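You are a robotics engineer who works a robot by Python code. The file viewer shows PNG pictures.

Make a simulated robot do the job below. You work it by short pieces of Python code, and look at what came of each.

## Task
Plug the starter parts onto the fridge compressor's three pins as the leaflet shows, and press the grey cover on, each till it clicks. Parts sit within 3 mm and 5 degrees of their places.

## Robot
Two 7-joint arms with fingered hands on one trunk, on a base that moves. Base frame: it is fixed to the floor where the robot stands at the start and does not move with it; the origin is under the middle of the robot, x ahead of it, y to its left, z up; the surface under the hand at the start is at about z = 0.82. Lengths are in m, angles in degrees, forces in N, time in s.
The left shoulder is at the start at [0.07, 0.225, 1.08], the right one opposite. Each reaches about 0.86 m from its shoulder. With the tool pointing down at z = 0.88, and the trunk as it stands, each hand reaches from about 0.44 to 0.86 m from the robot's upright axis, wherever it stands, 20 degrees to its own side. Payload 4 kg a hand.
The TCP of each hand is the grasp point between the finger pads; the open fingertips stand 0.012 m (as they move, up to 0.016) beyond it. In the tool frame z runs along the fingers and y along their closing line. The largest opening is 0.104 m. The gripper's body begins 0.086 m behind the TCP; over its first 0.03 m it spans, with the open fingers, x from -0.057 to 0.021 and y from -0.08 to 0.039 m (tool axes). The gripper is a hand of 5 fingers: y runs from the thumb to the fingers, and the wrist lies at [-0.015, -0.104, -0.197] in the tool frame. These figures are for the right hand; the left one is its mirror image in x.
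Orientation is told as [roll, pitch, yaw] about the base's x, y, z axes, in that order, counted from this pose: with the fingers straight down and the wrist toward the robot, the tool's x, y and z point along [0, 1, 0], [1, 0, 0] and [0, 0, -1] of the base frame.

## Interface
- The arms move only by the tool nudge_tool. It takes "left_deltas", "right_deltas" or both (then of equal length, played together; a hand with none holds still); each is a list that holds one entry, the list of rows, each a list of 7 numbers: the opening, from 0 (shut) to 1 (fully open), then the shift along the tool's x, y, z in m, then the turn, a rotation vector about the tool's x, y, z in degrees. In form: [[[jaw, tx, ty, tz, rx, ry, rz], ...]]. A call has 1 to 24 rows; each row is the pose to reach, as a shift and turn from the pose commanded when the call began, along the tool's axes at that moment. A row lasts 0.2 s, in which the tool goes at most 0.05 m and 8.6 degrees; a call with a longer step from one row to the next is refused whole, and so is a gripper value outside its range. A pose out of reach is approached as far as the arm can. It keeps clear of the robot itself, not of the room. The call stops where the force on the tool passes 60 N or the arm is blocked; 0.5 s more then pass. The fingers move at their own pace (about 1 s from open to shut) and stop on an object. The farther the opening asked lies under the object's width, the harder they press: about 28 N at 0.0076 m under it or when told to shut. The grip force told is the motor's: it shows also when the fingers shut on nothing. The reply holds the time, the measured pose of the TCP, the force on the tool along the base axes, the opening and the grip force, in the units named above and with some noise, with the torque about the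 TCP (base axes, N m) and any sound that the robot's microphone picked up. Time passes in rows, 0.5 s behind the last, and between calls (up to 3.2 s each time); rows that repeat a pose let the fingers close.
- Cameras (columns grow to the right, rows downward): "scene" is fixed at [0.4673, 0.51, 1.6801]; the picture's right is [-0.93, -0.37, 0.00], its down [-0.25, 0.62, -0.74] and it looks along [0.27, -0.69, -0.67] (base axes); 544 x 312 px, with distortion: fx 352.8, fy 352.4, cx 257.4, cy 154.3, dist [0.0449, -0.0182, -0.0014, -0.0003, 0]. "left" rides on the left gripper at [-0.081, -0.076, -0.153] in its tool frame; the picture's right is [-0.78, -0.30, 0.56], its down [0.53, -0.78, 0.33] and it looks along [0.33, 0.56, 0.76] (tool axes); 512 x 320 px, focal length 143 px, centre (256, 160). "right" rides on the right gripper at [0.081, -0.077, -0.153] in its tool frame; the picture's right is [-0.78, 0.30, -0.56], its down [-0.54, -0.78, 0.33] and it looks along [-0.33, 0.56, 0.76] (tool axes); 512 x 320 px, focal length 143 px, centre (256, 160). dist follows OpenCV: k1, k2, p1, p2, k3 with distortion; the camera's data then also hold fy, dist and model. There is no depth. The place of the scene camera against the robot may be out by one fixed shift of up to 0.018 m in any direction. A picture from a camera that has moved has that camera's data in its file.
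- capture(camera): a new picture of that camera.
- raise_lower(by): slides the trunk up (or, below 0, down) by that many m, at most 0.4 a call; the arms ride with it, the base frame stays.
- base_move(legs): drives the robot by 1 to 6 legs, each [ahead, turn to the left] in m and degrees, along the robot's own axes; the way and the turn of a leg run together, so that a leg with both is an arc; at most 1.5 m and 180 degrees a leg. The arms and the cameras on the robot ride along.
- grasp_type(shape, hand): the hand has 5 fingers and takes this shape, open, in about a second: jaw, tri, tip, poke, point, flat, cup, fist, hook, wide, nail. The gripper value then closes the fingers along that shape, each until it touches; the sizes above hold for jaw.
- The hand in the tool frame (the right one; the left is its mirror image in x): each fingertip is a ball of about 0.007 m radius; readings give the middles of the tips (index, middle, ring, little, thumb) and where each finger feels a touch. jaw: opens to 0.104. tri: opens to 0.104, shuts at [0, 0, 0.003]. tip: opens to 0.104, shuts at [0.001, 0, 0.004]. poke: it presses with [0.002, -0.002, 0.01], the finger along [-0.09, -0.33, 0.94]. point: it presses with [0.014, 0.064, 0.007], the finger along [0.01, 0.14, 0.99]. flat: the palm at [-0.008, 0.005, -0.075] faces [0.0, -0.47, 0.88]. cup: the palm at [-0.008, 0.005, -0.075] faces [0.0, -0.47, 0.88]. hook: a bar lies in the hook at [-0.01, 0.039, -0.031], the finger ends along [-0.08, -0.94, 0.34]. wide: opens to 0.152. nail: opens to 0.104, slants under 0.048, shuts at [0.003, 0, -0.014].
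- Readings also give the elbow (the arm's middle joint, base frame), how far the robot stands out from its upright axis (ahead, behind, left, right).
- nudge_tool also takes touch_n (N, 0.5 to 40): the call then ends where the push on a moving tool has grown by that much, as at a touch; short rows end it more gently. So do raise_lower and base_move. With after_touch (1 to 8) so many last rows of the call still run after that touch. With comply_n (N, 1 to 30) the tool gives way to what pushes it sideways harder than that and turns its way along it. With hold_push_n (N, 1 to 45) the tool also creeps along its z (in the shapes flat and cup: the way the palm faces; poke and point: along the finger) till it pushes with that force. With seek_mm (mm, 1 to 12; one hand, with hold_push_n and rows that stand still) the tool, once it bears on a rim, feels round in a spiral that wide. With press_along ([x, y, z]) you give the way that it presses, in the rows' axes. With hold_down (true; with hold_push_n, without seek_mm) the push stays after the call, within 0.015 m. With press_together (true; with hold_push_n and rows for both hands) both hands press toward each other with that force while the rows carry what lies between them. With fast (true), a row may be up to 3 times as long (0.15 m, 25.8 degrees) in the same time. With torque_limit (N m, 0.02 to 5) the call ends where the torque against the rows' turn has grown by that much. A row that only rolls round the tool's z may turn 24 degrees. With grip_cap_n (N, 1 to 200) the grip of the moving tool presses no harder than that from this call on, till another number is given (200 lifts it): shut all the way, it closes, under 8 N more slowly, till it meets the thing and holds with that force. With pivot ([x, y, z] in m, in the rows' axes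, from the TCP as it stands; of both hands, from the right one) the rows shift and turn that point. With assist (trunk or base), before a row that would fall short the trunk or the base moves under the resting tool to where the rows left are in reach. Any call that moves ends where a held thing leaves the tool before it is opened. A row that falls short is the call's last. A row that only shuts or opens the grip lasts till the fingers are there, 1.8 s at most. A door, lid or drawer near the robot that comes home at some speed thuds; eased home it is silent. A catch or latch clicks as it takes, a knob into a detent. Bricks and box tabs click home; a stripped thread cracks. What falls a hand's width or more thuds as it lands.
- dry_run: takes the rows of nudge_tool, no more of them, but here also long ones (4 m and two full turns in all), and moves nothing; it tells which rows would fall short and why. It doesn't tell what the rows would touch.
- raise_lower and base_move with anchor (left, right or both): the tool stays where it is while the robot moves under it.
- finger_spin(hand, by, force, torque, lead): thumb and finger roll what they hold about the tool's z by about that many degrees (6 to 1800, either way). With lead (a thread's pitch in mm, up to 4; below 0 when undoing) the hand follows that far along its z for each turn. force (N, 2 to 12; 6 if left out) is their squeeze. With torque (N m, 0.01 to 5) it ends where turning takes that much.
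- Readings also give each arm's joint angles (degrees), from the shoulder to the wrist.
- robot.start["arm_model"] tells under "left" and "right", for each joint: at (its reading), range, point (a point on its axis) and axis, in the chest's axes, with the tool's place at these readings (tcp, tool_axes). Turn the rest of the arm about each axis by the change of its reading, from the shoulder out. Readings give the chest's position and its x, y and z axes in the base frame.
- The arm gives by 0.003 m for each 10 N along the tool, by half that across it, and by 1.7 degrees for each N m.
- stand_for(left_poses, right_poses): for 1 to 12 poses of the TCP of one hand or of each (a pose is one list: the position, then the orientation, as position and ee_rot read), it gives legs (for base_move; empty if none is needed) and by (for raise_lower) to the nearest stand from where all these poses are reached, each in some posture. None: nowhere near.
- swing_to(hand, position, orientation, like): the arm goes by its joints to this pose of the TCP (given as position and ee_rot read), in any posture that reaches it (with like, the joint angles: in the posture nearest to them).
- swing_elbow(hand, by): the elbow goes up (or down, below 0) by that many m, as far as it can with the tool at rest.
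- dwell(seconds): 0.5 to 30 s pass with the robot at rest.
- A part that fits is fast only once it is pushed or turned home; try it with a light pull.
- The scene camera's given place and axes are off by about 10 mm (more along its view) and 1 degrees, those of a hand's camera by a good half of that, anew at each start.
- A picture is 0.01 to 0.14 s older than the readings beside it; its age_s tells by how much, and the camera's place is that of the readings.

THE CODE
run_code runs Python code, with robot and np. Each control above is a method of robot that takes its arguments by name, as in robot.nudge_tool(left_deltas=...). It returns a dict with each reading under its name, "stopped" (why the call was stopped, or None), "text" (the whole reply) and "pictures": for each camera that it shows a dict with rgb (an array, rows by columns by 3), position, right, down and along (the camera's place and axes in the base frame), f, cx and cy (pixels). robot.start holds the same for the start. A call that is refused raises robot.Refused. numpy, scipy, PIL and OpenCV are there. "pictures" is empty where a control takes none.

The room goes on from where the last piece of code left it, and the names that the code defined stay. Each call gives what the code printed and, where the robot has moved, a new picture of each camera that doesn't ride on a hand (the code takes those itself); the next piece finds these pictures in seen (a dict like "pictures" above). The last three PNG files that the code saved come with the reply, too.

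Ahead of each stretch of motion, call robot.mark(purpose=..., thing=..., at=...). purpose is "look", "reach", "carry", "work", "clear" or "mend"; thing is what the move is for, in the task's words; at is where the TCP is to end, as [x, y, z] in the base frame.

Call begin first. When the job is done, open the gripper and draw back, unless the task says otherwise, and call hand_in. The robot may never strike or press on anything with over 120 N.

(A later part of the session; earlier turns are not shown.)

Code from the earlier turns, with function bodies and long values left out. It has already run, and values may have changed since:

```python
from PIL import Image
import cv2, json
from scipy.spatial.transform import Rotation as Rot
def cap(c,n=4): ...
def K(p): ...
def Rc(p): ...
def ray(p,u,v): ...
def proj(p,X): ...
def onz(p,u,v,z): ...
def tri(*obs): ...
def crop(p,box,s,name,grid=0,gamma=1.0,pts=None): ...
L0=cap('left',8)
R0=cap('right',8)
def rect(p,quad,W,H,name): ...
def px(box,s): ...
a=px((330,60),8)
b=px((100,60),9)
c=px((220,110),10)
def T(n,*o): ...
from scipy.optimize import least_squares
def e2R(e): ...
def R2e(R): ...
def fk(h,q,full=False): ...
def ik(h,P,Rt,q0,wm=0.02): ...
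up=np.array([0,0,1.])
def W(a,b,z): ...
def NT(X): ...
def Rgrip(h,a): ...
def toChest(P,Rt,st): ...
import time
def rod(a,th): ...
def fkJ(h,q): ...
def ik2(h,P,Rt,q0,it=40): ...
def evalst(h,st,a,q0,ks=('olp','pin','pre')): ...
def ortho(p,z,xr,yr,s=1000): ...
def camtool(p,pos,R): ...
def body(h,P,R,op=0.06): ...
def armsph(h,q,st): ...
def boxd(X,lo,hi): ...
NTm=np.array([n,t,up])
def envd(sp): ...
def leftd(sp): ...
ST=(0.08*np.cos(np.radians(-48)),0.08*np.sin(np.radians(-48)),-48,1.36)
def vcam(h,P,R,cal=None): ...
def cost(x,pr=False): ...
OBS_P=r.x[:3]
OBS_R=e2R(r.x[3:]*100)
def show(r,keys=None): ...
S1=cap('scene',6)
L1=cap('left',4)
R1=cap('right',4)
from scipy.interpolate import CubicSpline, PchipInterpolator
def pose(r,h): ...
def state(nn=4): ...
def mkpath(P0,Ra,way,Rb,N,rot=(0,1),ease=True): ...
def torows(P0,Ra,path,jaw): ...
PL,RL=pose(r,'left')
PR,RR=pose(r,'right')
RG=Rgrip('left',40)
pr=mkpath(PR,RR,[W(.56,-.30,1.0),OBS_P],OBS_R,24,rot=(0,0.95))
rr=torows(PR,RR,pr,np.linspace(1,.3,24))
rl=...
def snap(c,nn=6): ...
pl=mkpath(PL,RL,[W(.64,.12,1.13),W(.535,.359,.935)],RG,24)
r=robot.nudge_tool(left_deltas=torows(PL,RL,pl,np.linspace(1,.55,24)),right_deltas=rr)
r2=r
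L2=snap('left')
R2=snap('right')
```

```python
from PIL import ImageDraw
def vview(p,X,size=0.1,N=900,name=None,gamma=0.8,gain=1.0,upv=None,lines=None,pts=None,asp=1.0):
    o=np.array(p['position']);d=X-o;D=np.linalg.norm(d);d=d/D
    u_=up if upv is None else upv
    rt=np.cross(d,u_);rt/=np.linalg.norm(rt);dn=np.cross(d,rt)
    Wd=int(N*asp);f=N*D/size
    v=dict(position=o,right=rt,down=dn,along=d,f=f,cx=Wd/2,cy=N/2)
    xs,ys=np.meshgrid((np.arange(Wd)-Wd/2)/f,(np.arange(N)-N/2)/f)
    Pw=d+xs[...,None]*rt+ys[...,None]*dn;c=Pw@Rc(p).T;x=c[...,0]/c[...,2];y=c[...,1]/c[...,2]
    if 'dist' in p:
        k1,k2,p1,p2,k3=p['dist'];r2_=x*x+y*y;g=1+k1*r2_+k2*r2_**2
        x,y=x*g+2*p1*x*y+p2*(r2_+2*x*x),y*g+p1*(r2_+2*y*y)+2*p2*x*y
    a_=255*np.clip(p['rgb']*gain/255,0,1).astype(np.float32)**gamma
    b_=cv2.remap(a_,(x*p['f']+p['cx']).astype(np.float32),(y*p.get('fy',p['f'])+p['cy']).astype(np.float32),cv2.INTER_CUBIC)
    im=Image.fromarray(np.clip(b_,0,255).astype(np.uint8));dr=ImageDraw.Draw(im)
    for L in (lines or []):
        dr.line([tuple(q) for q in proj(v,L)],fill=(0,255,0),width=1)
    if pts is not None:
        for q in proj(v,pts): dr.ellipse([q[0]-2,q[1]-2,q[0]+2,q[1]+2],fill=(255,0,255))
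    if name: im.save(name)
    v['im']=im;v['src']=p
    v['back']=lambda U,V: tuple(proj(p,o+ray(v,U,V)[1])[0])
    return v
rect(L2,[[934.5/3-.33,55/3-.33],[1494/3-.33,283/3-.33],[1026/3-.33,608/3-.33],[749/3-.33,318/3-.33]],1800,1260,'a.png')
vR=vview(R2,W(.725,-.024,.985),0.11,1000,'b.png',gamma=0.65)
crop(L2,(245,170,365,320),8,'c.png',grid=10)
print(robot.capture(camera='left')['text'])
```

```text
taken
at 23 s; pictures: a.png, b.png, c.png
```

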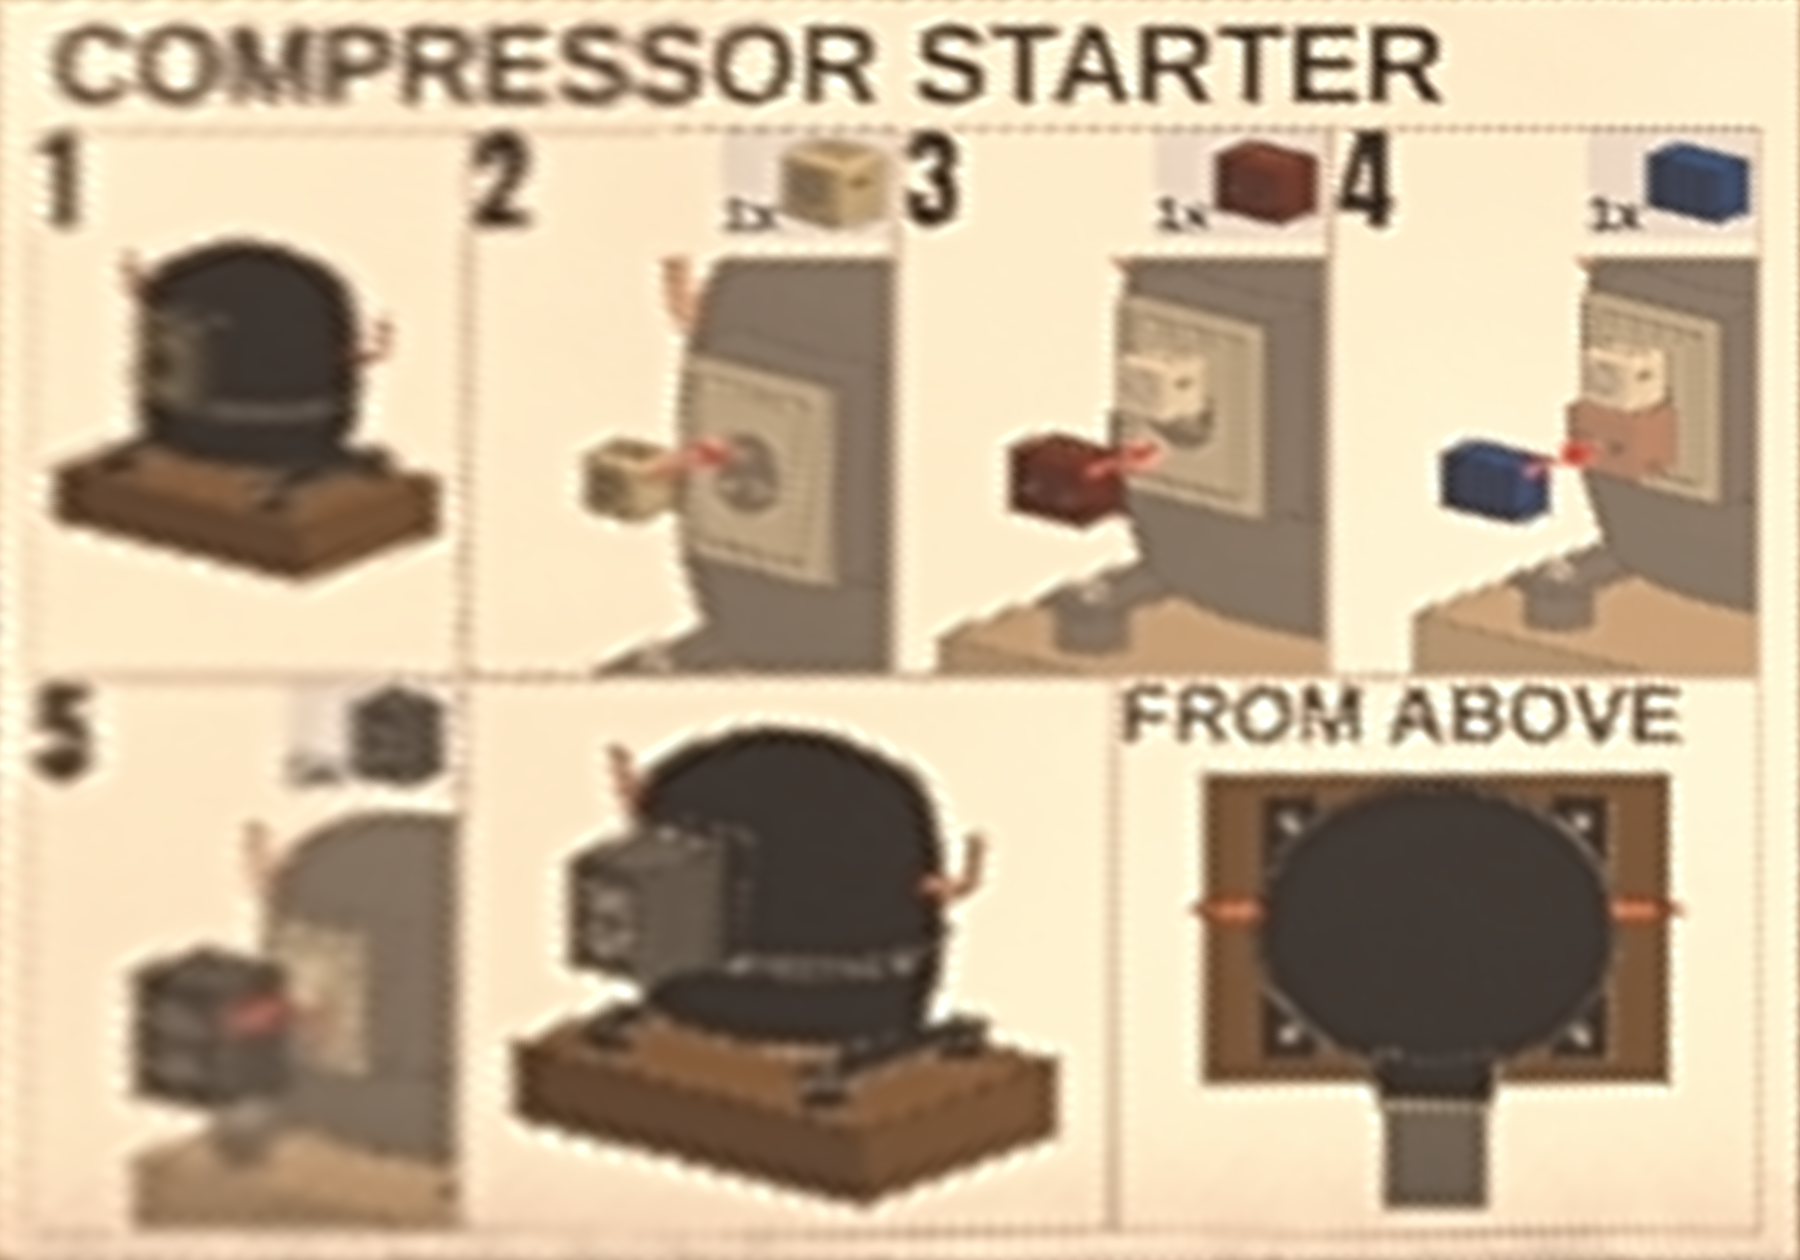

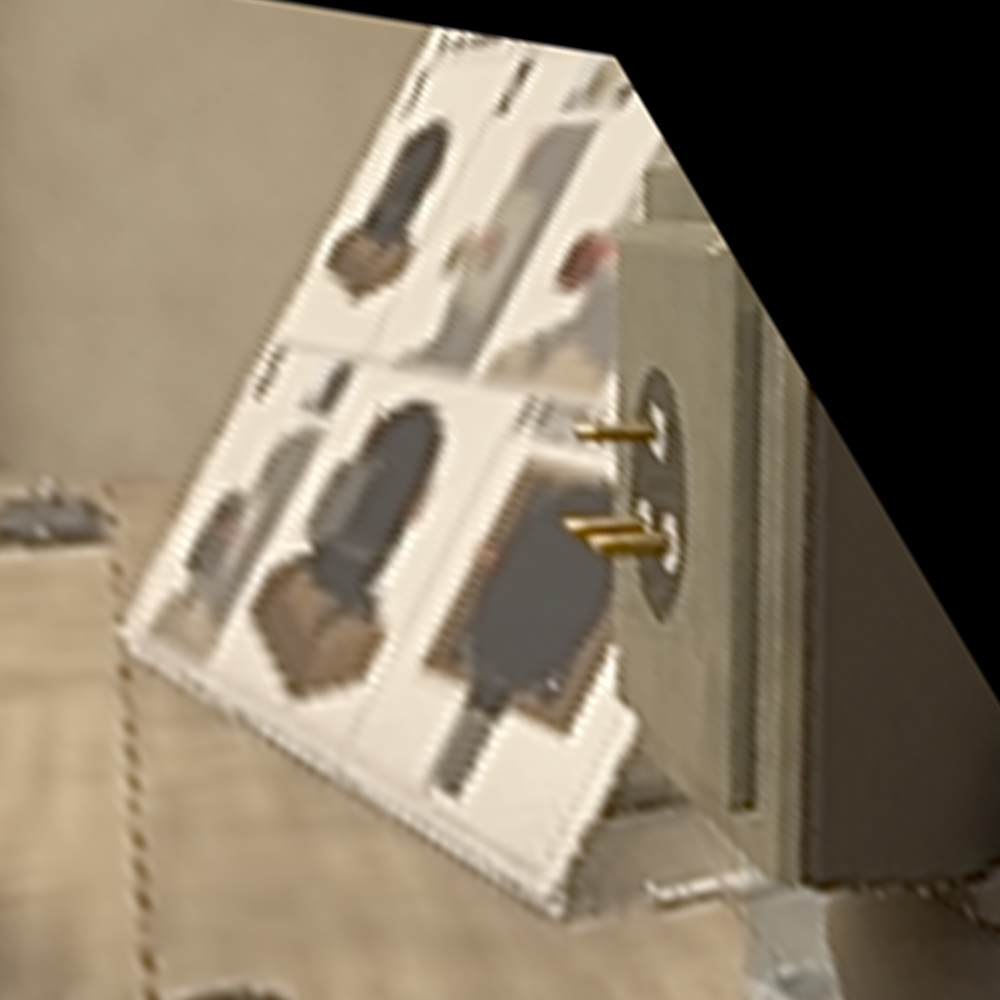

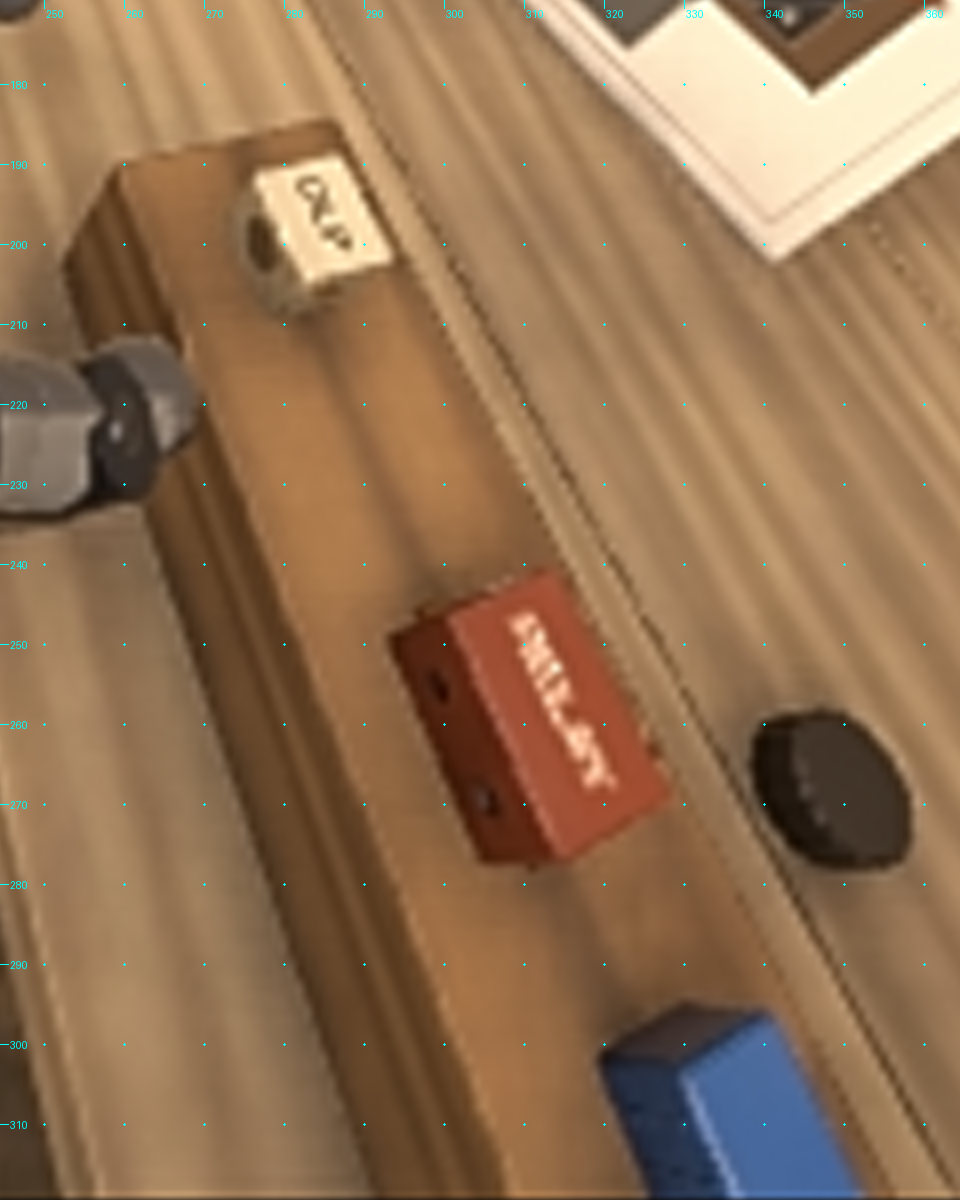

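```python
crop(R2,(0,0,310,310),4.5,'a.png',grid=10,gamma=0.7)
crop(S1,(295,100,345,150),22,'b.png',grid=5,gamma=0.8)
crop(S1,(230,168,330,265),13,'c.png',grid=10,gamma=0.8)
```

```text
at 23 s; pictures: a.png, b.png, c.png
```

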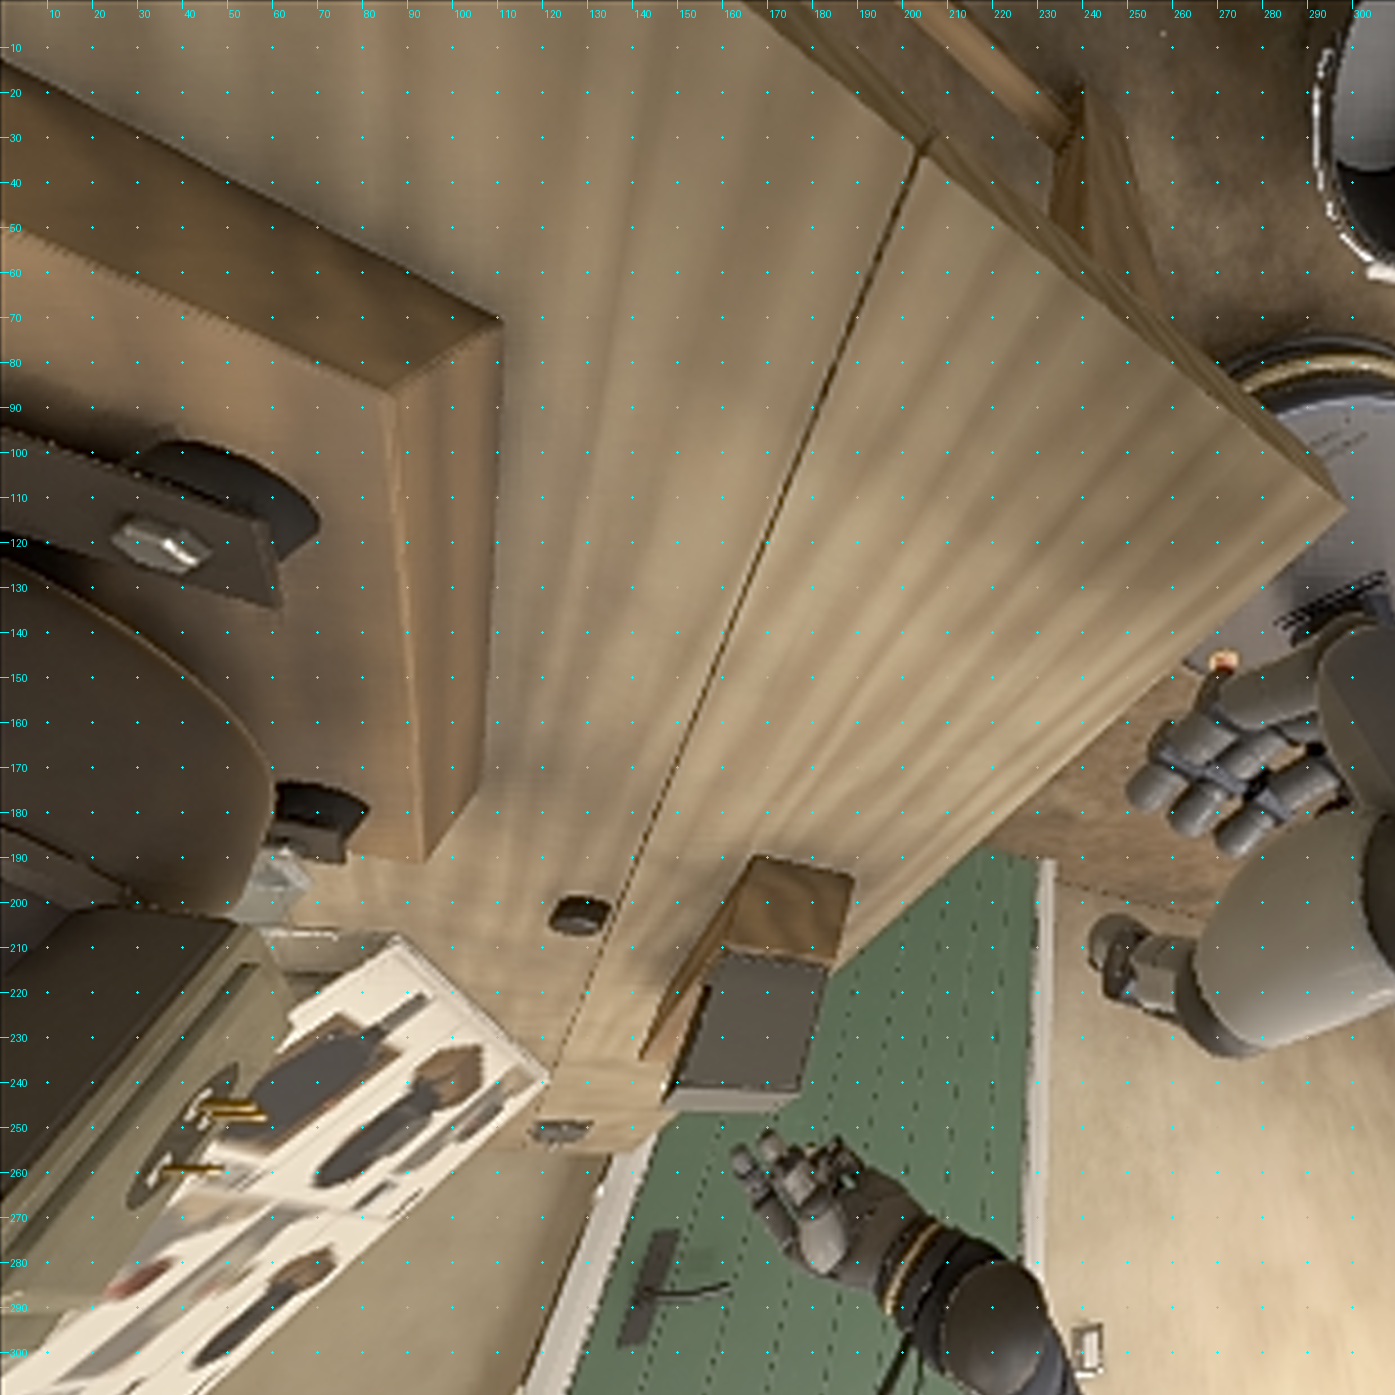

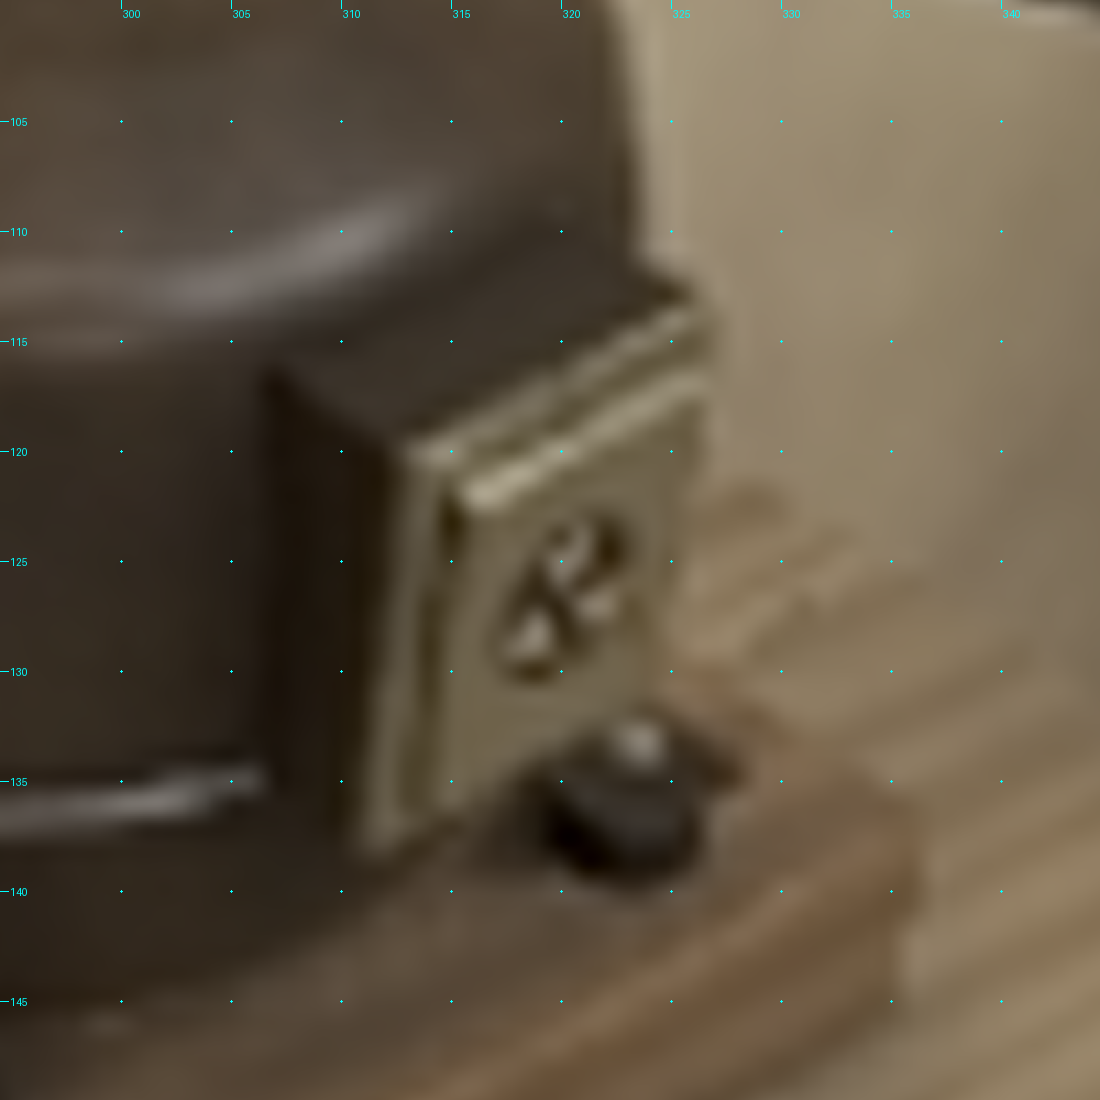

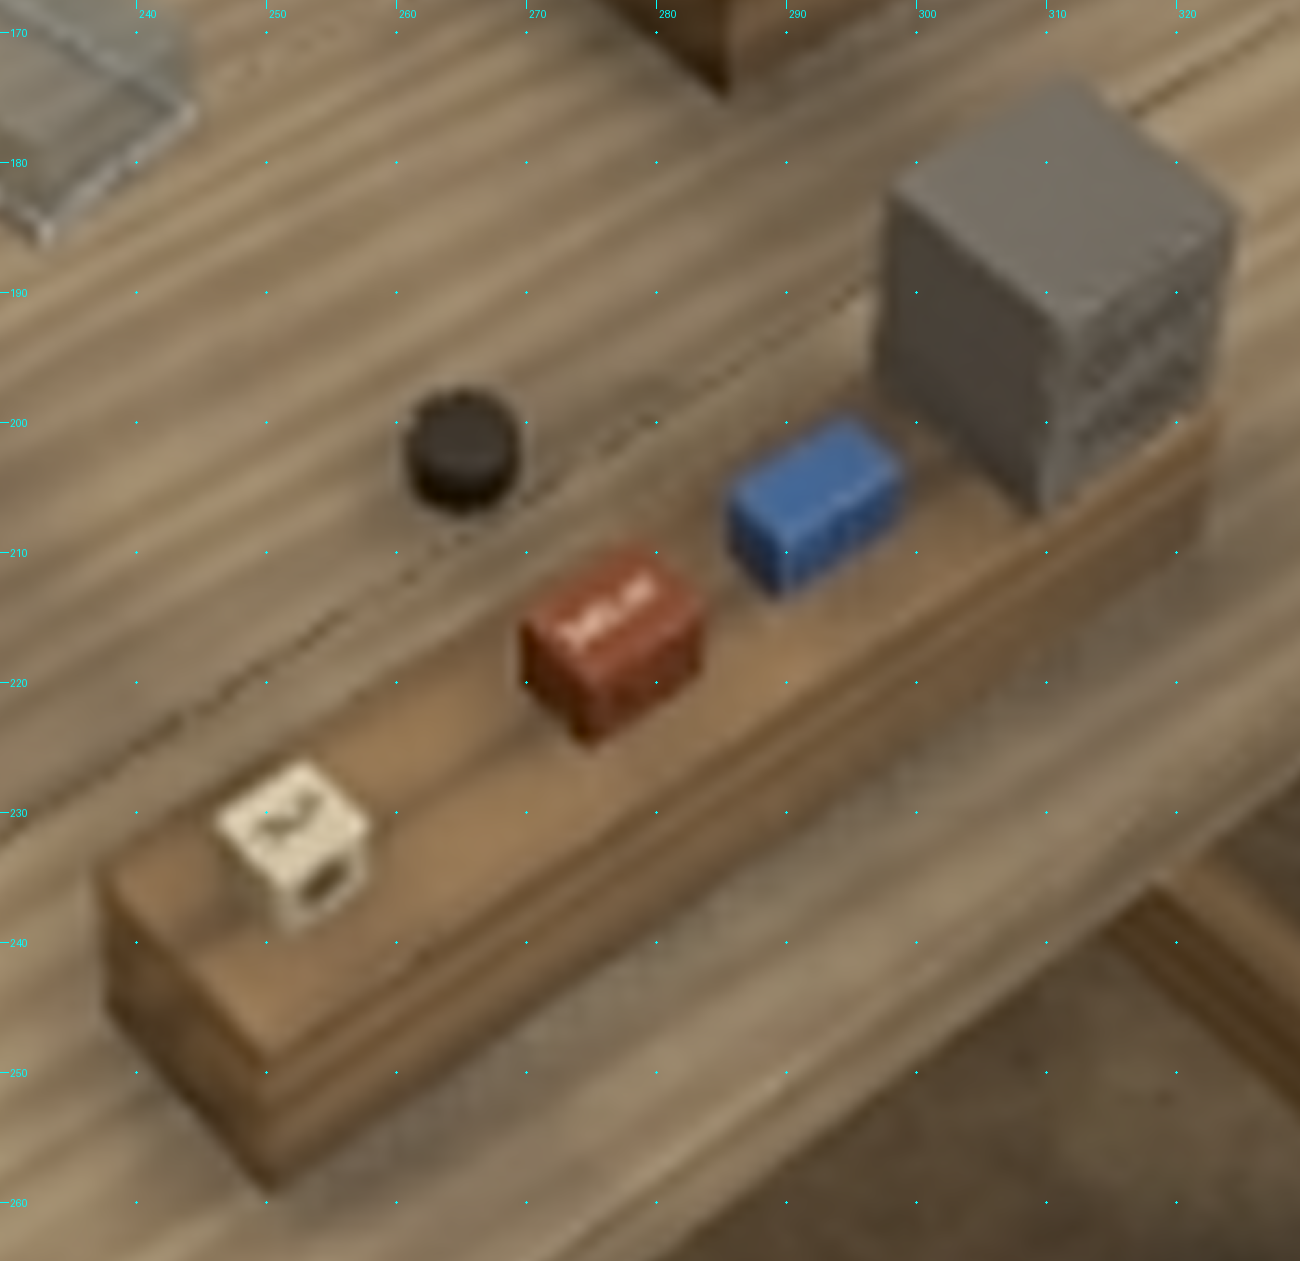

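```python
VIEWS={'S':S1,'L0':L0,'R0':R0,'L1':L1,'R1':R1,'L2':L2,'R2':R2}
VSIG={'S':None,'L0':(.0004,.1),'R0':(.0004,.1),'L1':(.004,.4),'R1':(.004,.4),'L2':(.0004,.1),'R2':(.0004,.1)}
PAR={}  # name -> [value, prior, sigma]
def addp(k,v,s=None): PAR[k]=[np.array(v,float).ravel(),np.array(v,float).ravel(),None if s is None else np.broadcast_to(np.array(s,float),np.array(v).ravel().shape)]
addp('cL',[0]*9,[.004]*3+[.45]*3+[.4,.4,.2]);addp('cR',[0]*9,[.004]*3+[.45]*3+[.4,.4,.2]);addp('cS',[0]*9,[.012]*3+[1]*3+[.5,.5,.5])
for k,s in VSIG.items():
    if s: addp('v'+k,[0]*6,[s[0]]*3+[s[1]]*3)
addp('zt',[.82],.02)
addp('strip',[.60,.24,0,.06,.30,.045]);addp('olp',[.60,.359,0,.023,.024,.022]);addp('rel',[.60,.271,0,.023,.034,.024]);addp('blu',[.603,.21,0,.019,.036,.021]);addp('cov',[.605,.137,0,.056,.056,.068]);addp('board',[.82,-.024,0,.166,.247,.04])
addp('plate',[-.088,0,.99,.06,.074,.002],[.05,.002,.05,.02,.02,.002]);addp('boss',[.003,.049,.06],[.003,.01,.01]);addp('pins',[.008,.010,0],[.003,.004,.002])
def Rz(a): a=np.radians(a);return np.array([[np.cos(a),-np.sin(a),0],[np.sin(a),np.cos(a),0],[0,0,1]])
def boxes(g):
    zt=g['zt'][0];B={}
    for k in ['strip','board','olp','rel','blu','cov']:
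        v=g[k];z0=zt if k in('strip','board') else zt+g['strip'][5]
        B[k]=(W(v[0],v[1],z0+v[5]/2),NTm.T@Rz(v[2]),v[3:6])
    c,R,_=B['board'];p=g['plate'];o=c+R@np.array([p[0],p[1],0]);o[2]=p[2];b=g['boss']
    B['plate']=(o+R[:,0]*p[5]/2,R,np.array([p[5],p[3],p[4]]))
    B['boss']=(o-R[:,0]*b[0]/2,R,b)
    return B
def corner(b,code):
    c,R,d=b;s=np.array([-1 if code[1]=='n' else 1,1 if code[2]=='l' else -1,1 if code[0]=='t' else -1]);return c+R@(s*d/2)
def pinpt(g,B,i,tip):
    c,R,d=B['boss'];r_,L,dz=g['pins'];a_=np.radians({'t':90,'l':-30,'r':210}[i])
    return c+R@np.array([-d[0]/2-L*tip,r_*np.cos(a_),dz+r_*np.sin(a_)])
def corr(p,c,v=None):
    M=Rc(p);pos=p['position']+M.T@c[:3];M2=Rot.from_rotvec(c[3:6],degrees=True).as_matrix()@M
    if v is not None: pos=pos+v[:3];M2=M2@Rot.from_rotvec(v[3:],degrees=True).as_matrix()
    q=dict(p);q.update(position=pos,right=M2[0],down=M2[1],along=M2[2],cx=p['cx']+c[6],cy=p['cy']+c[7],f=p['f']+c[8])
    if 'fy' in p:q['fy']=p['fy']+c[8]
    return q
def cams(g): return {k:corr(p,g['c'+k[0]],g.get('v'+k)) for k,p in VIEWS.items()}
def fproj(p,X):
    c=(np.atleast_2d(X)-p['position'])@np.array([p['right'],p['down'],p['along']]).T;x=c[:,0]/c[:,2];y=c[:,1]/c[:,2]
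    if 'dist' in p:
        k1,k2,p1,p2,k3=p['dist'];r2_=x*x+y*y;g=1+k1*r2_+k2*r2_**2
        x,y=x*g+2*p1*x*y+p2*(r2_+2*x*x),y*g+p1*(r2_+2*y*y)+2*p2*x*y
    return np.c_[x*p['f']+p['cx'],y*p.get('fy',p['f'])+p['cy']]
OB=[]
def ob(view,f,d,s=0.4):
    for k,uv in d.items(): OB.append((view,k,np.array(f(*uv)),s))
ob('L0',a,{'strip.tnl':(88,692),'strip.tfl':(72,535),'strip.bnl':(98,750),'olp.tnl':(147,594),'olp.tfl':(137,533),'olp.tfr':(232,518),'olp.tnr':(243,581),'olp.bnr':(234,618),'rel.tnl':(513,540),'rel.tfl':(497,465),'rel.tfr':(678,433),'rel.tnr':(701,511),'rel.bnr':(672,560),'rel.bnl':(497,584),'blu.tnl':(847,478),'blu.tfl':(828,408),'blu.tfr':(1070,370),'blu.tnr':(1095,441),'blu.bnr':(1043,495),'blu.bnl':(810,521),'cov.tfl':(1388,105),'cov.bnl':(1270,535),'cov.bfl':(1168,338),'leafbr':(210,218)})
ob('L0',px((190,0),8),{'leaftl':(78,577),'leafbl':(462,1124)})
ob('L0',px((0,0),3),{'board.bnl':(1481,180),'board.bfl':(1393,42)},0.7)
ob('R0',b,{'strip.tnl':(73,128),'strip.tfl':(376,126),'strip.bnl':(113,275),'olp.tnl':(205,117),'olp.tfl':(322,116),'olp.tfr':(374,204),'olp.tnr':(259,208),'olp.bnr':(277,266),'rel.tnl':(386,413),'rel.tfl':(497,400),'rel.tfr':(574,517),'rel.tnr':(467,540),'rel.bnr':(465,594),'blu.tnl':(549,632),'blu.tfl':(636,615),'blu.tfr':(708,740),'blu.tnr':(625,768),'blu.bnr':(618,802),'cov.tfl':(876,728),'cov.bnl':(604,920),'cov.tnl':(630,816),'cov.tnr':(787,1057),'cov.tfr':(1017,940),'cov.bnr':(737,1122),'strip.bnr':(716,1190),'strip.tfr':(957,1025),'leafbr':(952,347)})
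ob('R0',c,{'board.bnl':(160,537),'board.tnl':(222,492),'boltl':(403,557),'plate.bnl':(546,710),'plate.tnl':(772,636)},0.5)
ob('R0',px((0,0),3),{'leaftr':(826,38)},0.6)
ob('L2',px((245,170),8),{'strip.tnl':(120,168),'strip.tfl':(333,118),'strip.bnl':(63,268),'olp.tnl':(251,173),'olp.tfl':(338,153),'olp.tfr':(395,261),'olp.tnr':(303,285),'olp.bnl':(228,213),'olp.bnr':(280,316),'rel.tnl':(447,612),'rel.tfl':(552,567),'rel.tfr':(670,797),'rel.tnr':(560,862),'rel.bnl':(388,637),'rel.bnr':(481,862),'blu.tnl':(682,1073),'blu.tfl':(772,1015),'blu.bnl':(600,1057),'blu.bfl':(688,1002),'leafbr':(779,263)})
ob('L2',px((0,0),3),{'leaftl':(934.5,55),'leaftr':(1494,283),'leafbl':(749,318),'tabL':(570,131)},0.6)
ob('S',px((180,60),6),{'board.tnl':(637,641),'board.bnl':(636,692),'board.tfl':(451,494),'board.bfl':(451,540),'board.tnr':(942,467),'board.bnr':(935,512),'tabR':(1341,650),'leafbr':(255,854),'boltl':(670,553),'boltr':(863,442)})
ob('S',px((230,168),13),{'strip.tnl':(272,1065),'strip.bnl':(273,1192),'strip.tfl':(93,872),'strip.bfl':(107,1010),'strip.tnr':(1222,412),'olp.tfl':(213,820),'olp.tfr':(302,758),'olp.tnr':(374,826),'olp.tnl':(286,888),'olp.bnl':(287,935),'rel.tfl':(519,614),'rel.tfr':(638,537),'rel.tnr':(708,604),'rel.bnl':(588,748),'rel.bfl':(520,676),'blu.tfl':(727,490),'blu.tfr':(850,412),'blu.tnr':(908,465),'blu.bnl':(778,602),'cov.tfl':(886,182),'cov.tfr':(1072,70),'cov.tnr':(1243,212),'cov.tnl':(1062,322),'cov.bnl':(1040,518),'cov.bfl':(872,365)})
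ob('S',px((295,100),22),{'pin.t0':(570,545),'pin.l0':(532,632),'pin.r0':(598,598),'boss.tnl':(468,512),'boss.tnr':(716,380),'plate.tnl':(415,460),'plate.bnl':(372,860)},0.5)
ob('S',px((0,0),3),{'leaftl':(82,638),'leaftr':(527,355),'leafbl':(322,932)},0.6)
ob('R2',px((0,0),4.5),{'board.bnr':(503,322),'board.tnr':(388,392),'board.tnl':(425,864),'board.bnl':(484,787),'tabR':(1346,511),'strip.bfr':(755,854),'strip.bnr':(854,877),'strip.tfl':(638,1062),'cov.tnr':(799,1091),'cov.tfr':(679,1089),'cov.tfl':(663,1109),'cov.tnl':(787,1110),'leafbr':(398,932),'leafbl':(551,1078),'boltr':(157,547),'tabL':(637,1153)},0.5)
ob('R2',vR['back'],{'pin.t1':(574,433),'pin.t0':(657,432),'pin.l1':(562,523),'pin.r1':(588,542),'pin.r0':(670,544),'pin.l0':(643,523),'boss.tnr':(724,252),'boss.bnr':(730,812),'boss.tnl':(616,232),'boss.bnl':(617,700),'plate.bnr':(787,882),'plate.bfr':(806,882),'plate.tnl':(644,166)},0.7)
ob('R1',px((0,0),3),{'board.bnr':(258,221),'board.tnr':(241,171),'board.tfr':(349,42),'board.bfr':(358,96),'tabR':(297,546),'tabF':(500,128),'boltr':(134,61)},0.6)
ob('L1',px((0,0),3),{'tabR':(1247,617),'tabF':(924,421),'leaftr':(612,704),'leafbr':(783,752),'boltl':(891,632),'boltr':(962,552),'strip.tfl':(806,893),'strip.tnl':(832,947)},0.6)
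for k in set(o[1] for o in OB if '.' not in o[1]):
    addp(k,tri(*[(VIEWS[v],*uv) for v,kk,uv,s in OB if kk==k])[0])
def getpt(g,B,k):
    if '.' not in k: return g[k]
    a_,b_=k.split('.')
    if a_=='pin': return pinpt(g,B,b_[0],int(b_[1]))
    return corner(B[a_],b_)
def G(): return {k:v[0] for k,v in PAR.items()}
EXTRA=[]
def solve(keys=None,pw=1.0,verbose=True):
    keys=keys or list(PAR);g0=G();idx=np.cumsum([0]+[len(g0[k]) for k in keys])
    def un(x):
        g=dict(g0);g.update({k:x[idx[i]:idx[i+1]] for i,k in enumerate(keys)});return g
    byv={v:[o for o in OB if o[0]==v] for v in VIEWS}
    def f(x):
        g=un(x);B=boxes(g);C=cams(g);res=[];cache={}
        for v,os_ in byv.items():
            if not os_: continue
            for o in os_:
                if o[1] not in cache: cache[o[1]]=getpt(g,B,o[1])
            res.append(pw*((fproj(C[v],np.array([cache[o[1]] for o in os_]))-np.array([o[2] for o in os_]))/np.array([o[3] for o in os_])[:,None]).ravel())
        for e in EXTRA: res.append(e(g,B,C))
        r_=np.concatenate(res);r_=r_/(1+(r_/2)**2)**0.25
        return np.concatenate([r_]+[(g[k]-PAR[k][1])/PAR[k][2] for k in keys if PAR[k][2] is not None])
    x0=np.concatenate([g0[k] for k in keys]);s=least_squares(f,x0,x_scale='jac',max_nfev=12)
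    sd=np.sqrt(np.diag(np.linalg.pinv(s.jac.T@s.jac,rcond=1e-14)));g=un(s.x)
    for i,k in enumerate(keys):
        PAR[k][0]=g[k]
        if verbose: print(k,g[k],'+-',sd[idx[i]:idx[i+1]])
    print('rms',np.sqrt(np.mean(s.fun**2)))
t0=time.time();solve();print(time.time()-t0)
g=G();B=boxes(g);C=cams(g)
for v,k,uv,s in OB:
    e=fproj(C[v],getpt(g,B,k))[0]-uv
    if np.linalg.norm(e)>0.9: print(v,k,e)
```

```text
cL [ 0.0022  0.0004  0.0039 -0.2793 -0.9814 -0.3943 -0.1245 -0.1341  0.0059] +- [0.001  0.0011 0.0026 0.1603 0.1445 0.1321 0.3321 0.334  0.1927]
cR [ 0.0045 -0.002  -0.0021 -0.2464 -0.4601 -0.4183 -0.0197 -0.0476 -0.0231] +- [0.0017 0.0014 0.002  0.1562 0.1452 0.1323 0.354  0.345  0.1909]
cS [-0.0057  0.0019 -0.0059 -0.1153  0.3124  0.136  -0.0243 -0.0177 -0.0387] +- [0.0038 0.0038 0.0032 0.2054 0.1878 0.1283 0.4911 0.496  0.4953]
vL0 [-0.0001 -0.     -0.      0.0716 -0.0225  0.0212] +- [0.0004 0.0004 0.0004 0.0888 0.0922 0.0866]
vR0 [ 0.0001 -0.      0.0001 -0.0153  0.0607  0.0062] +- [0.0004 0.0004 0.0004 0.0904 0.0926 0.091 ]
vL1 [-0.0008 -0.0035 -0.0005  0.0587 -0.1885 -0.0792] +- [0.0031 0.003  0.0023 0.2386 0.2492 0.1828]
vR1 [-0.0004  0.0003  0.0011 -0.0058 -0.0761  0.2158] +- [0.0023 0.0026 0.0026 0.32   0.2803 0.2077]
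vL2 [-0.      0.0001 -0.0001 -0.0443 -0.0343  0.0096] +- [0.0004 0.0004 0.0004 0.0919 0.0905 0.0882]
vR2 [ 0.      0.      0.     -0.0281  0.0145 -0.0071] +- [0.0004 0.0004 0.0004 0.0918 0.0927 0.0892]
zt [0.8245] +- [0.0022]
strip [0.6024 0.2423 1.3937 0.058  0.2792 0.0532] +- [0.0009 0.0017 0.168  0.0006 0.001  0.0008]
olp [0.6007 0.3528 0.9471 0.0217 0.0239 0.019 ] +- [0.001  0.0017 0.7619 0.0004 0.0004 0.0006]
rel [0.5995 0.2667 0.7258 0.0229 0.0332 0.023 ] +- [0.0009 0.0017 0.46   0.0004 0.0003 0.0005]
blu [ 0.6023  0.2069 -1.5232  0.0187  0.0351  0.0208] +- [0.0009 0.0017 0.513  0.0004 0.0003 0.0005]
cov [0.6029 0.1361 1.6507 0.0533 0.0556 0.065 ] +- [0.0008 0.0016 0.3443 0.0005 0.0006 0.0006]
board [ 0.8421 -0.0281  1.3305  0.1679  0.2499  0.0413] +- [0.0013 0.0017 0.1619 0.0014 0.0011 0.0007]
plate [-0.0962 -0.0003  0.9827  0.0631  0.0713  0.0022] +- [0.0009 0.0008 0.002  0.0017 0.0007 0.0006]
boss [0.0055 0.0509 0.056 ] +- [0.0004 0.0018 0.0007]
pins [ 0.0075  0.0096 -0.0006] +- [0.0003 0.0004 0.0003]
leaftr [ 0.9923 -0.1517  1.0868] +- [0.0026 0.0016 0.0022]
leafbl [0.9533 0.2942 0.8268] +- [0.0028 0.0021 0.0029]
tabF [ 0.7445 -0.721   0.8138] +- [0.0054 0.0032 0.0054]
tabR [ 0.3335 -0.4913  0.8203] +- [0.0016 0.0016 0.0024]
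tabL [1.1234 0.9231 0.8221] +- [0.0175 0.0307 0.0079]
leaftl [1.0981 0.2565 1.0891] +- [0.0033 0.0019 0.0025]
boltr [ 0.6232 -0.4918  0.8882] +- [0.0018 0.0014 0.0022]
boltl [ 0.6993 -0.3545  0.8879] +- [0.0021 0.0021 0.0033]
leafbr [ 0.8482 -0.1138  0.8248] +- [0.002  0.0013 0.0025]
rms 0.6942176179356021
3.8896687030792236
L0 olp.bnr [ 0.6906 -0.7385]
L0 board.bfl [-0.0676 -1.1265]
R0 strip.tfl [-0.9714 -0.9971]
R0 strip.bnl [0.6079 1.1655]
L2 olp.bnr [-1.4252  0.6557]
S board.tnr [ 0.3225 -0.857 ]
S strip.tnl [-0.0677 -1.1562]
S strip.tnr [ 0.2317 -1.8605]
S cov.bfl [-0.1186  1.0111]
R2 cov.tnl [-3.5828  0.133 ]
R2 leafbr [0.0429 1.0984]
R2 pin.r0 [-0.9313  0.2764]
R2 boss.tnr [-0.0619  1.0243]
R2 boss.bnr [0.836  1.7563]
R1 board.bnr [ 1.425 -0.086]
at 23 s; pictures: none, as the robot has not moved
```

```python
VIEWS['L2']['P'],VIEWS['L2']['R']=pose(r2,'left');VIEWS['L2']['tips']=np.array(r2['left_fingertips'])
VIEWS['R2']['P'],VIEWS['R2']['R']=pose(r2,'right');VIEWS['R2']['tips']=np.array(r2['right_fingertips'])
for k,h in (('L0','left'),('R0','right')):
    VIEWS[k]['P'],VIEWS[k]['R']=pose(robot.start,h);VIEWS[k]['tips']=np.array(robot.start[h+'_fingertips'])
print(camtool(L2,L2['P'],L2['R']),camtool(R2,R2['P'],R2['R']))
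def circ(X,o,r_=.007):
    d=(X-o)/np.linalg.norm(X-o);e1=np.cross(d,up);e1/=np.linalg.norm(e1);e2=np.cross(d,e1)
    return np.array([X+r_*(np.cos(a_)*e1+np.sin(a_)*e2) for a_ in np.linspace(0,2*np.pi,30)])
EDG=[(p_,q_) for p_ in [x+y+z for x in 'tb' for y in 'nf' for z in 'lr'] for q_ in [x+y+z for x in 'tb' for y in 'nf' for z in 'lr'] if p_<q_ and sum(i!=j for i,j in zip(p_,q_))==1]
def vis_edges(b_,o):
    c_,R,d=b_;l=R.T@(o-c_);F=set()
    for i,(neg,pos) in enumerate(['nf','rl','bt']):
        if l[i]>d[i]/2:F.add(pos)
        if l[i]<-d[i]/2:F.add(neg)
    return [(p_,q_) for p_,q_ in EDG if set(p_)&set(q_)&F]
def wire(b_,o): return [np.array([corner(b_,p_),corner(b_,q_)]) for p_,q_ in vis_edges(b_,o)]
def tipl(p): return [circ(p['P']+p['R']@x,p['position']) for x in p['tips']]
C=cams(G());B=boxes(G())
p=C['L2'];vview(p,p['P']+W(.01,0,0),0.13,1100,'a.png',lines=tipl(p)+wire(B['olp'],p['position']))
p=C['R2'];vview(p,p['P'],0.11,800,'b.png',lines=tipl(p),gamma=0.6)
p=C['L0'];vview(p,p['P'],0.17,1000,'c.png',lines=tipl(p),upv=np.array([1.,0,0]))
```

```text
(array([-0.0836, -0.0761, -0.1542]), array([[-0.7758, -0.2958,  0.5574],
       [ 0.535 , -0.7767,  0.3323],
       [ 0.3346,  0.556 ,  0.7609]])) (array([ 0.0792, -0.0747, -0.1535]), array([[-0.7768,  0.2961, -0.5558],
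       [-0.5342, -0.7771,  0.3327],
       [-0.3334,  0.5554,  0.7618]]))
at 23 s; pictures: a.png, b.png, c.png
```

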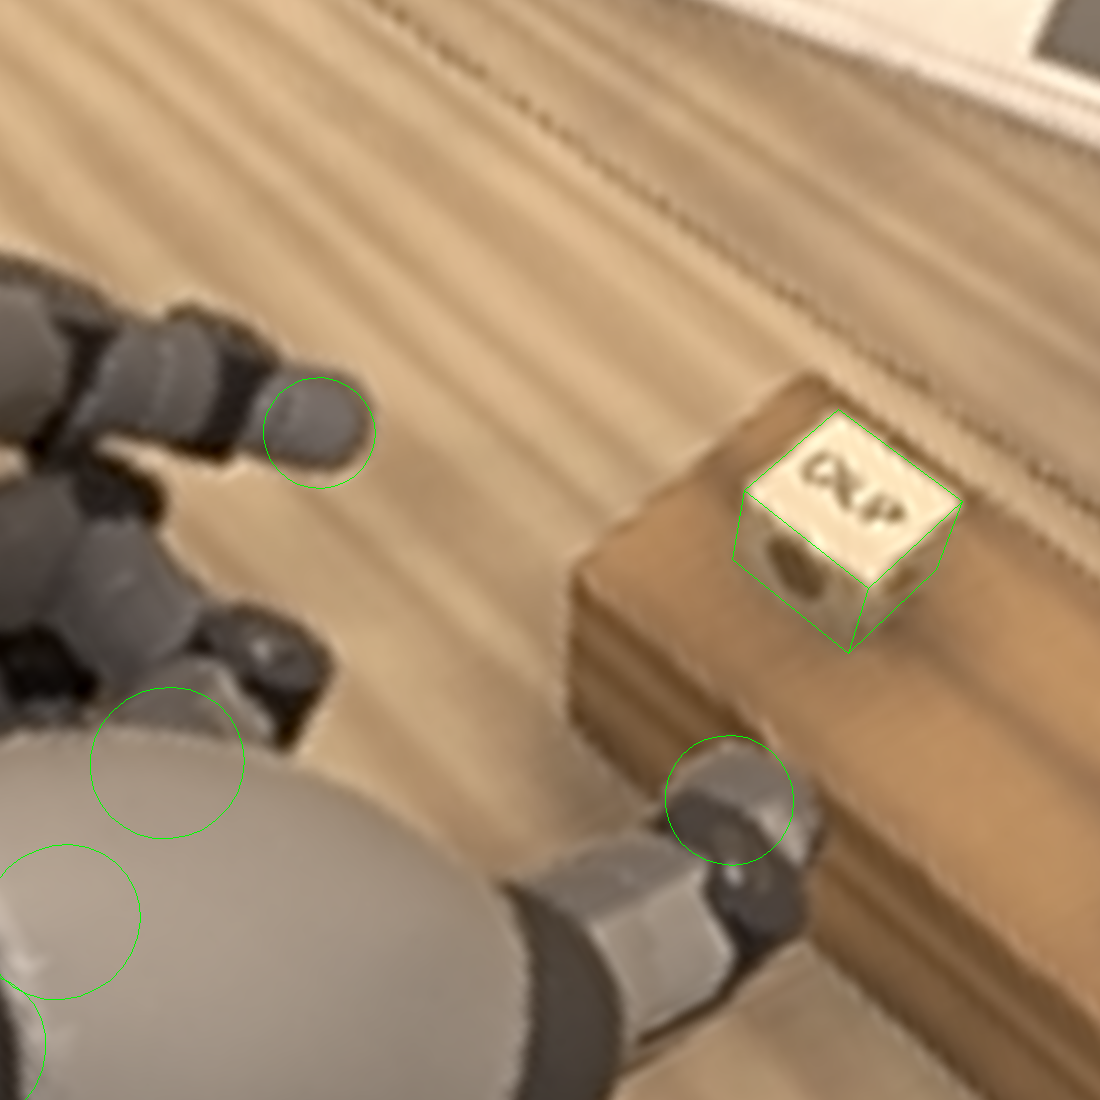

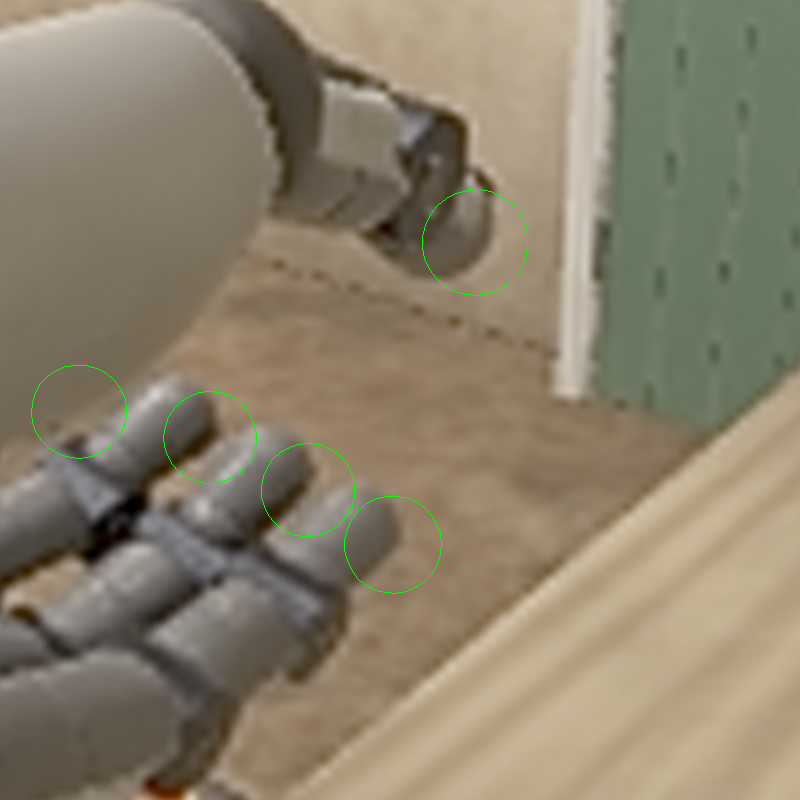

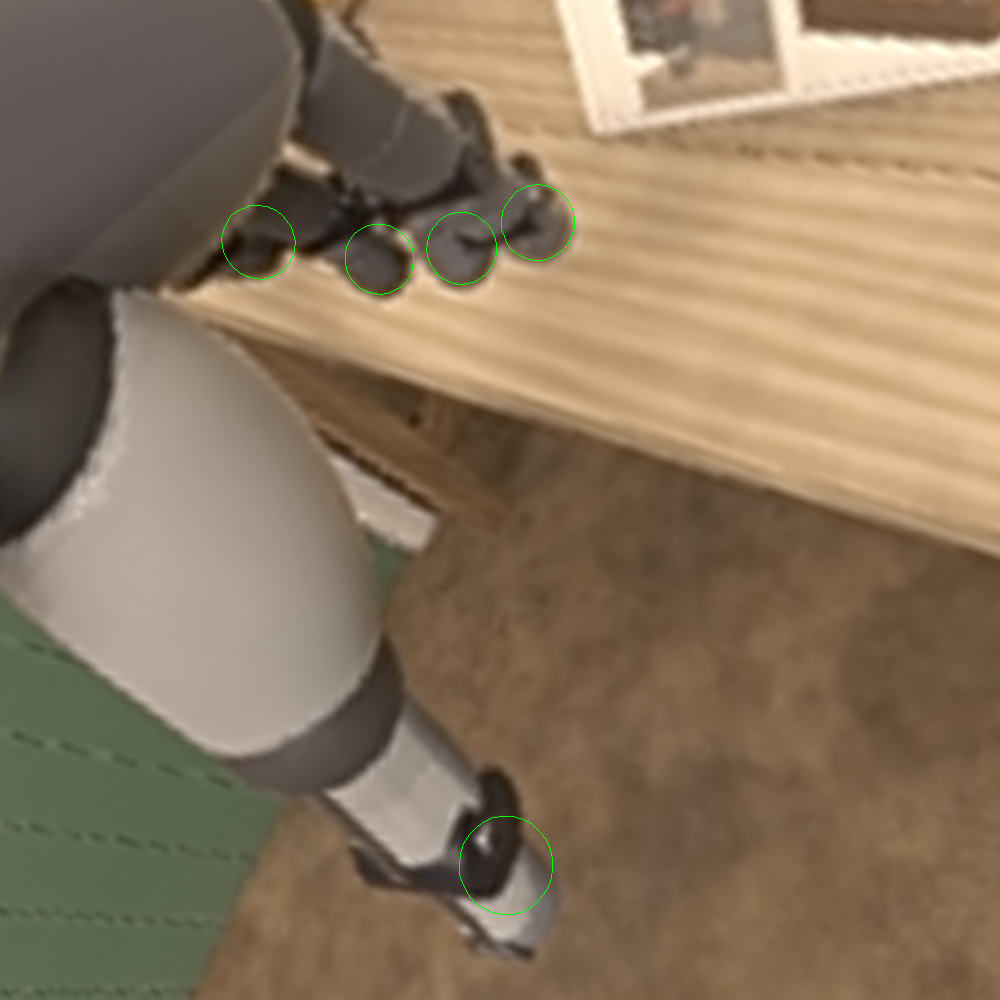

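```python
for i in range(3):
    r=robot.dwell(seconds=0.5)
    pl_=robot.capture(camera='left')['pictures']['left'];pr_=robot.capture(camera='right')['pictures']['right']
    print(r['clock'],r['left_position'],r['left_ee_rot'],r['right_position'],r['right_ee_rot'],r['left_wrist_force'],r['left_joint angles'])
    print('   ',pl_['position'],camtool(pl_,*pose(r,'left'))[0],pr_['position'],camtool(pr_,*pose(r,'right'))[0], r['left_fingertips'][0],r['left_fingertips'][4])
print(L2['position'],R2['position'])
print(np.abs(pl_['rgb']-L2['rgb']).mean(),np.abs(pr_['rgb']-R2['rgb']).mean())
```

```text
23.1 [0.6429, 0.0382, 0.9339] [-50.1, -0.3, 59.4] [0.41, -0.4394, 0.9293] [-44.9, 69.0, -161.6] [0.2, -0.1, 0.6] [-41.1, 50.3, -5.5, 119.3, -27.4, -78.9, 172.8]
    [0.5484 0.0051 1.0968] [-0.0839 -0.0757 -0.1542] [ 0.4404 -0.6025  1.018 ] [ 0.0791 -0.0747 -0.1535] [0.0012, 0.0345, 0.0042] [0.0, -0.0358, 0.004]
23.6 [0.6429, 0.0383, 0.9339] [-50.0, -0.3, 59.4] [0.41, -0.4395, 0.9293] [-44.9, 69.0, -161.6] [0.4, -0.1, -0.3] [-41.1, 50.3, -5.5, 119.3, -27.4, -78.9, 172.8]
    [0.5484 0.0051 1.0967] [-0.0836 -0.0758 -0.1543] [ 0.4404 -0.6026  1.0181] [ 0.079  -0.0748 -0.1535] [0.0012, 0.0345, 0.0042] [0.0, -0.0358, 0.004]
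24.1 [0.643, 0.0383, 0.9339] [-50.0, -0.3, 59.4] [0.41, -0.4395, 0.9293] [-44.9, 69.0, -161.6] [-0.1, -0.7, 0.2] [-41.1, 50.3, -5.5, 119.3, -27.4, -78.9, 172.8]
    [0.5484 0.0051 1.0968] [-0.0836 -0.0759 -0.1544] [ 0.4405 -0.6026  1.018 ] [ 0.0792 -0.0747 -0.1535] [0.0012, 0.0345, 0.0042] [0.0, -0.0358, 0.004]
[0.5484 0.005  1.0968] [ 0.4405 -0.6024  1.018 ]
2.6876024034288197 2.2865834554036457
at 24 s; pictures: scene
```

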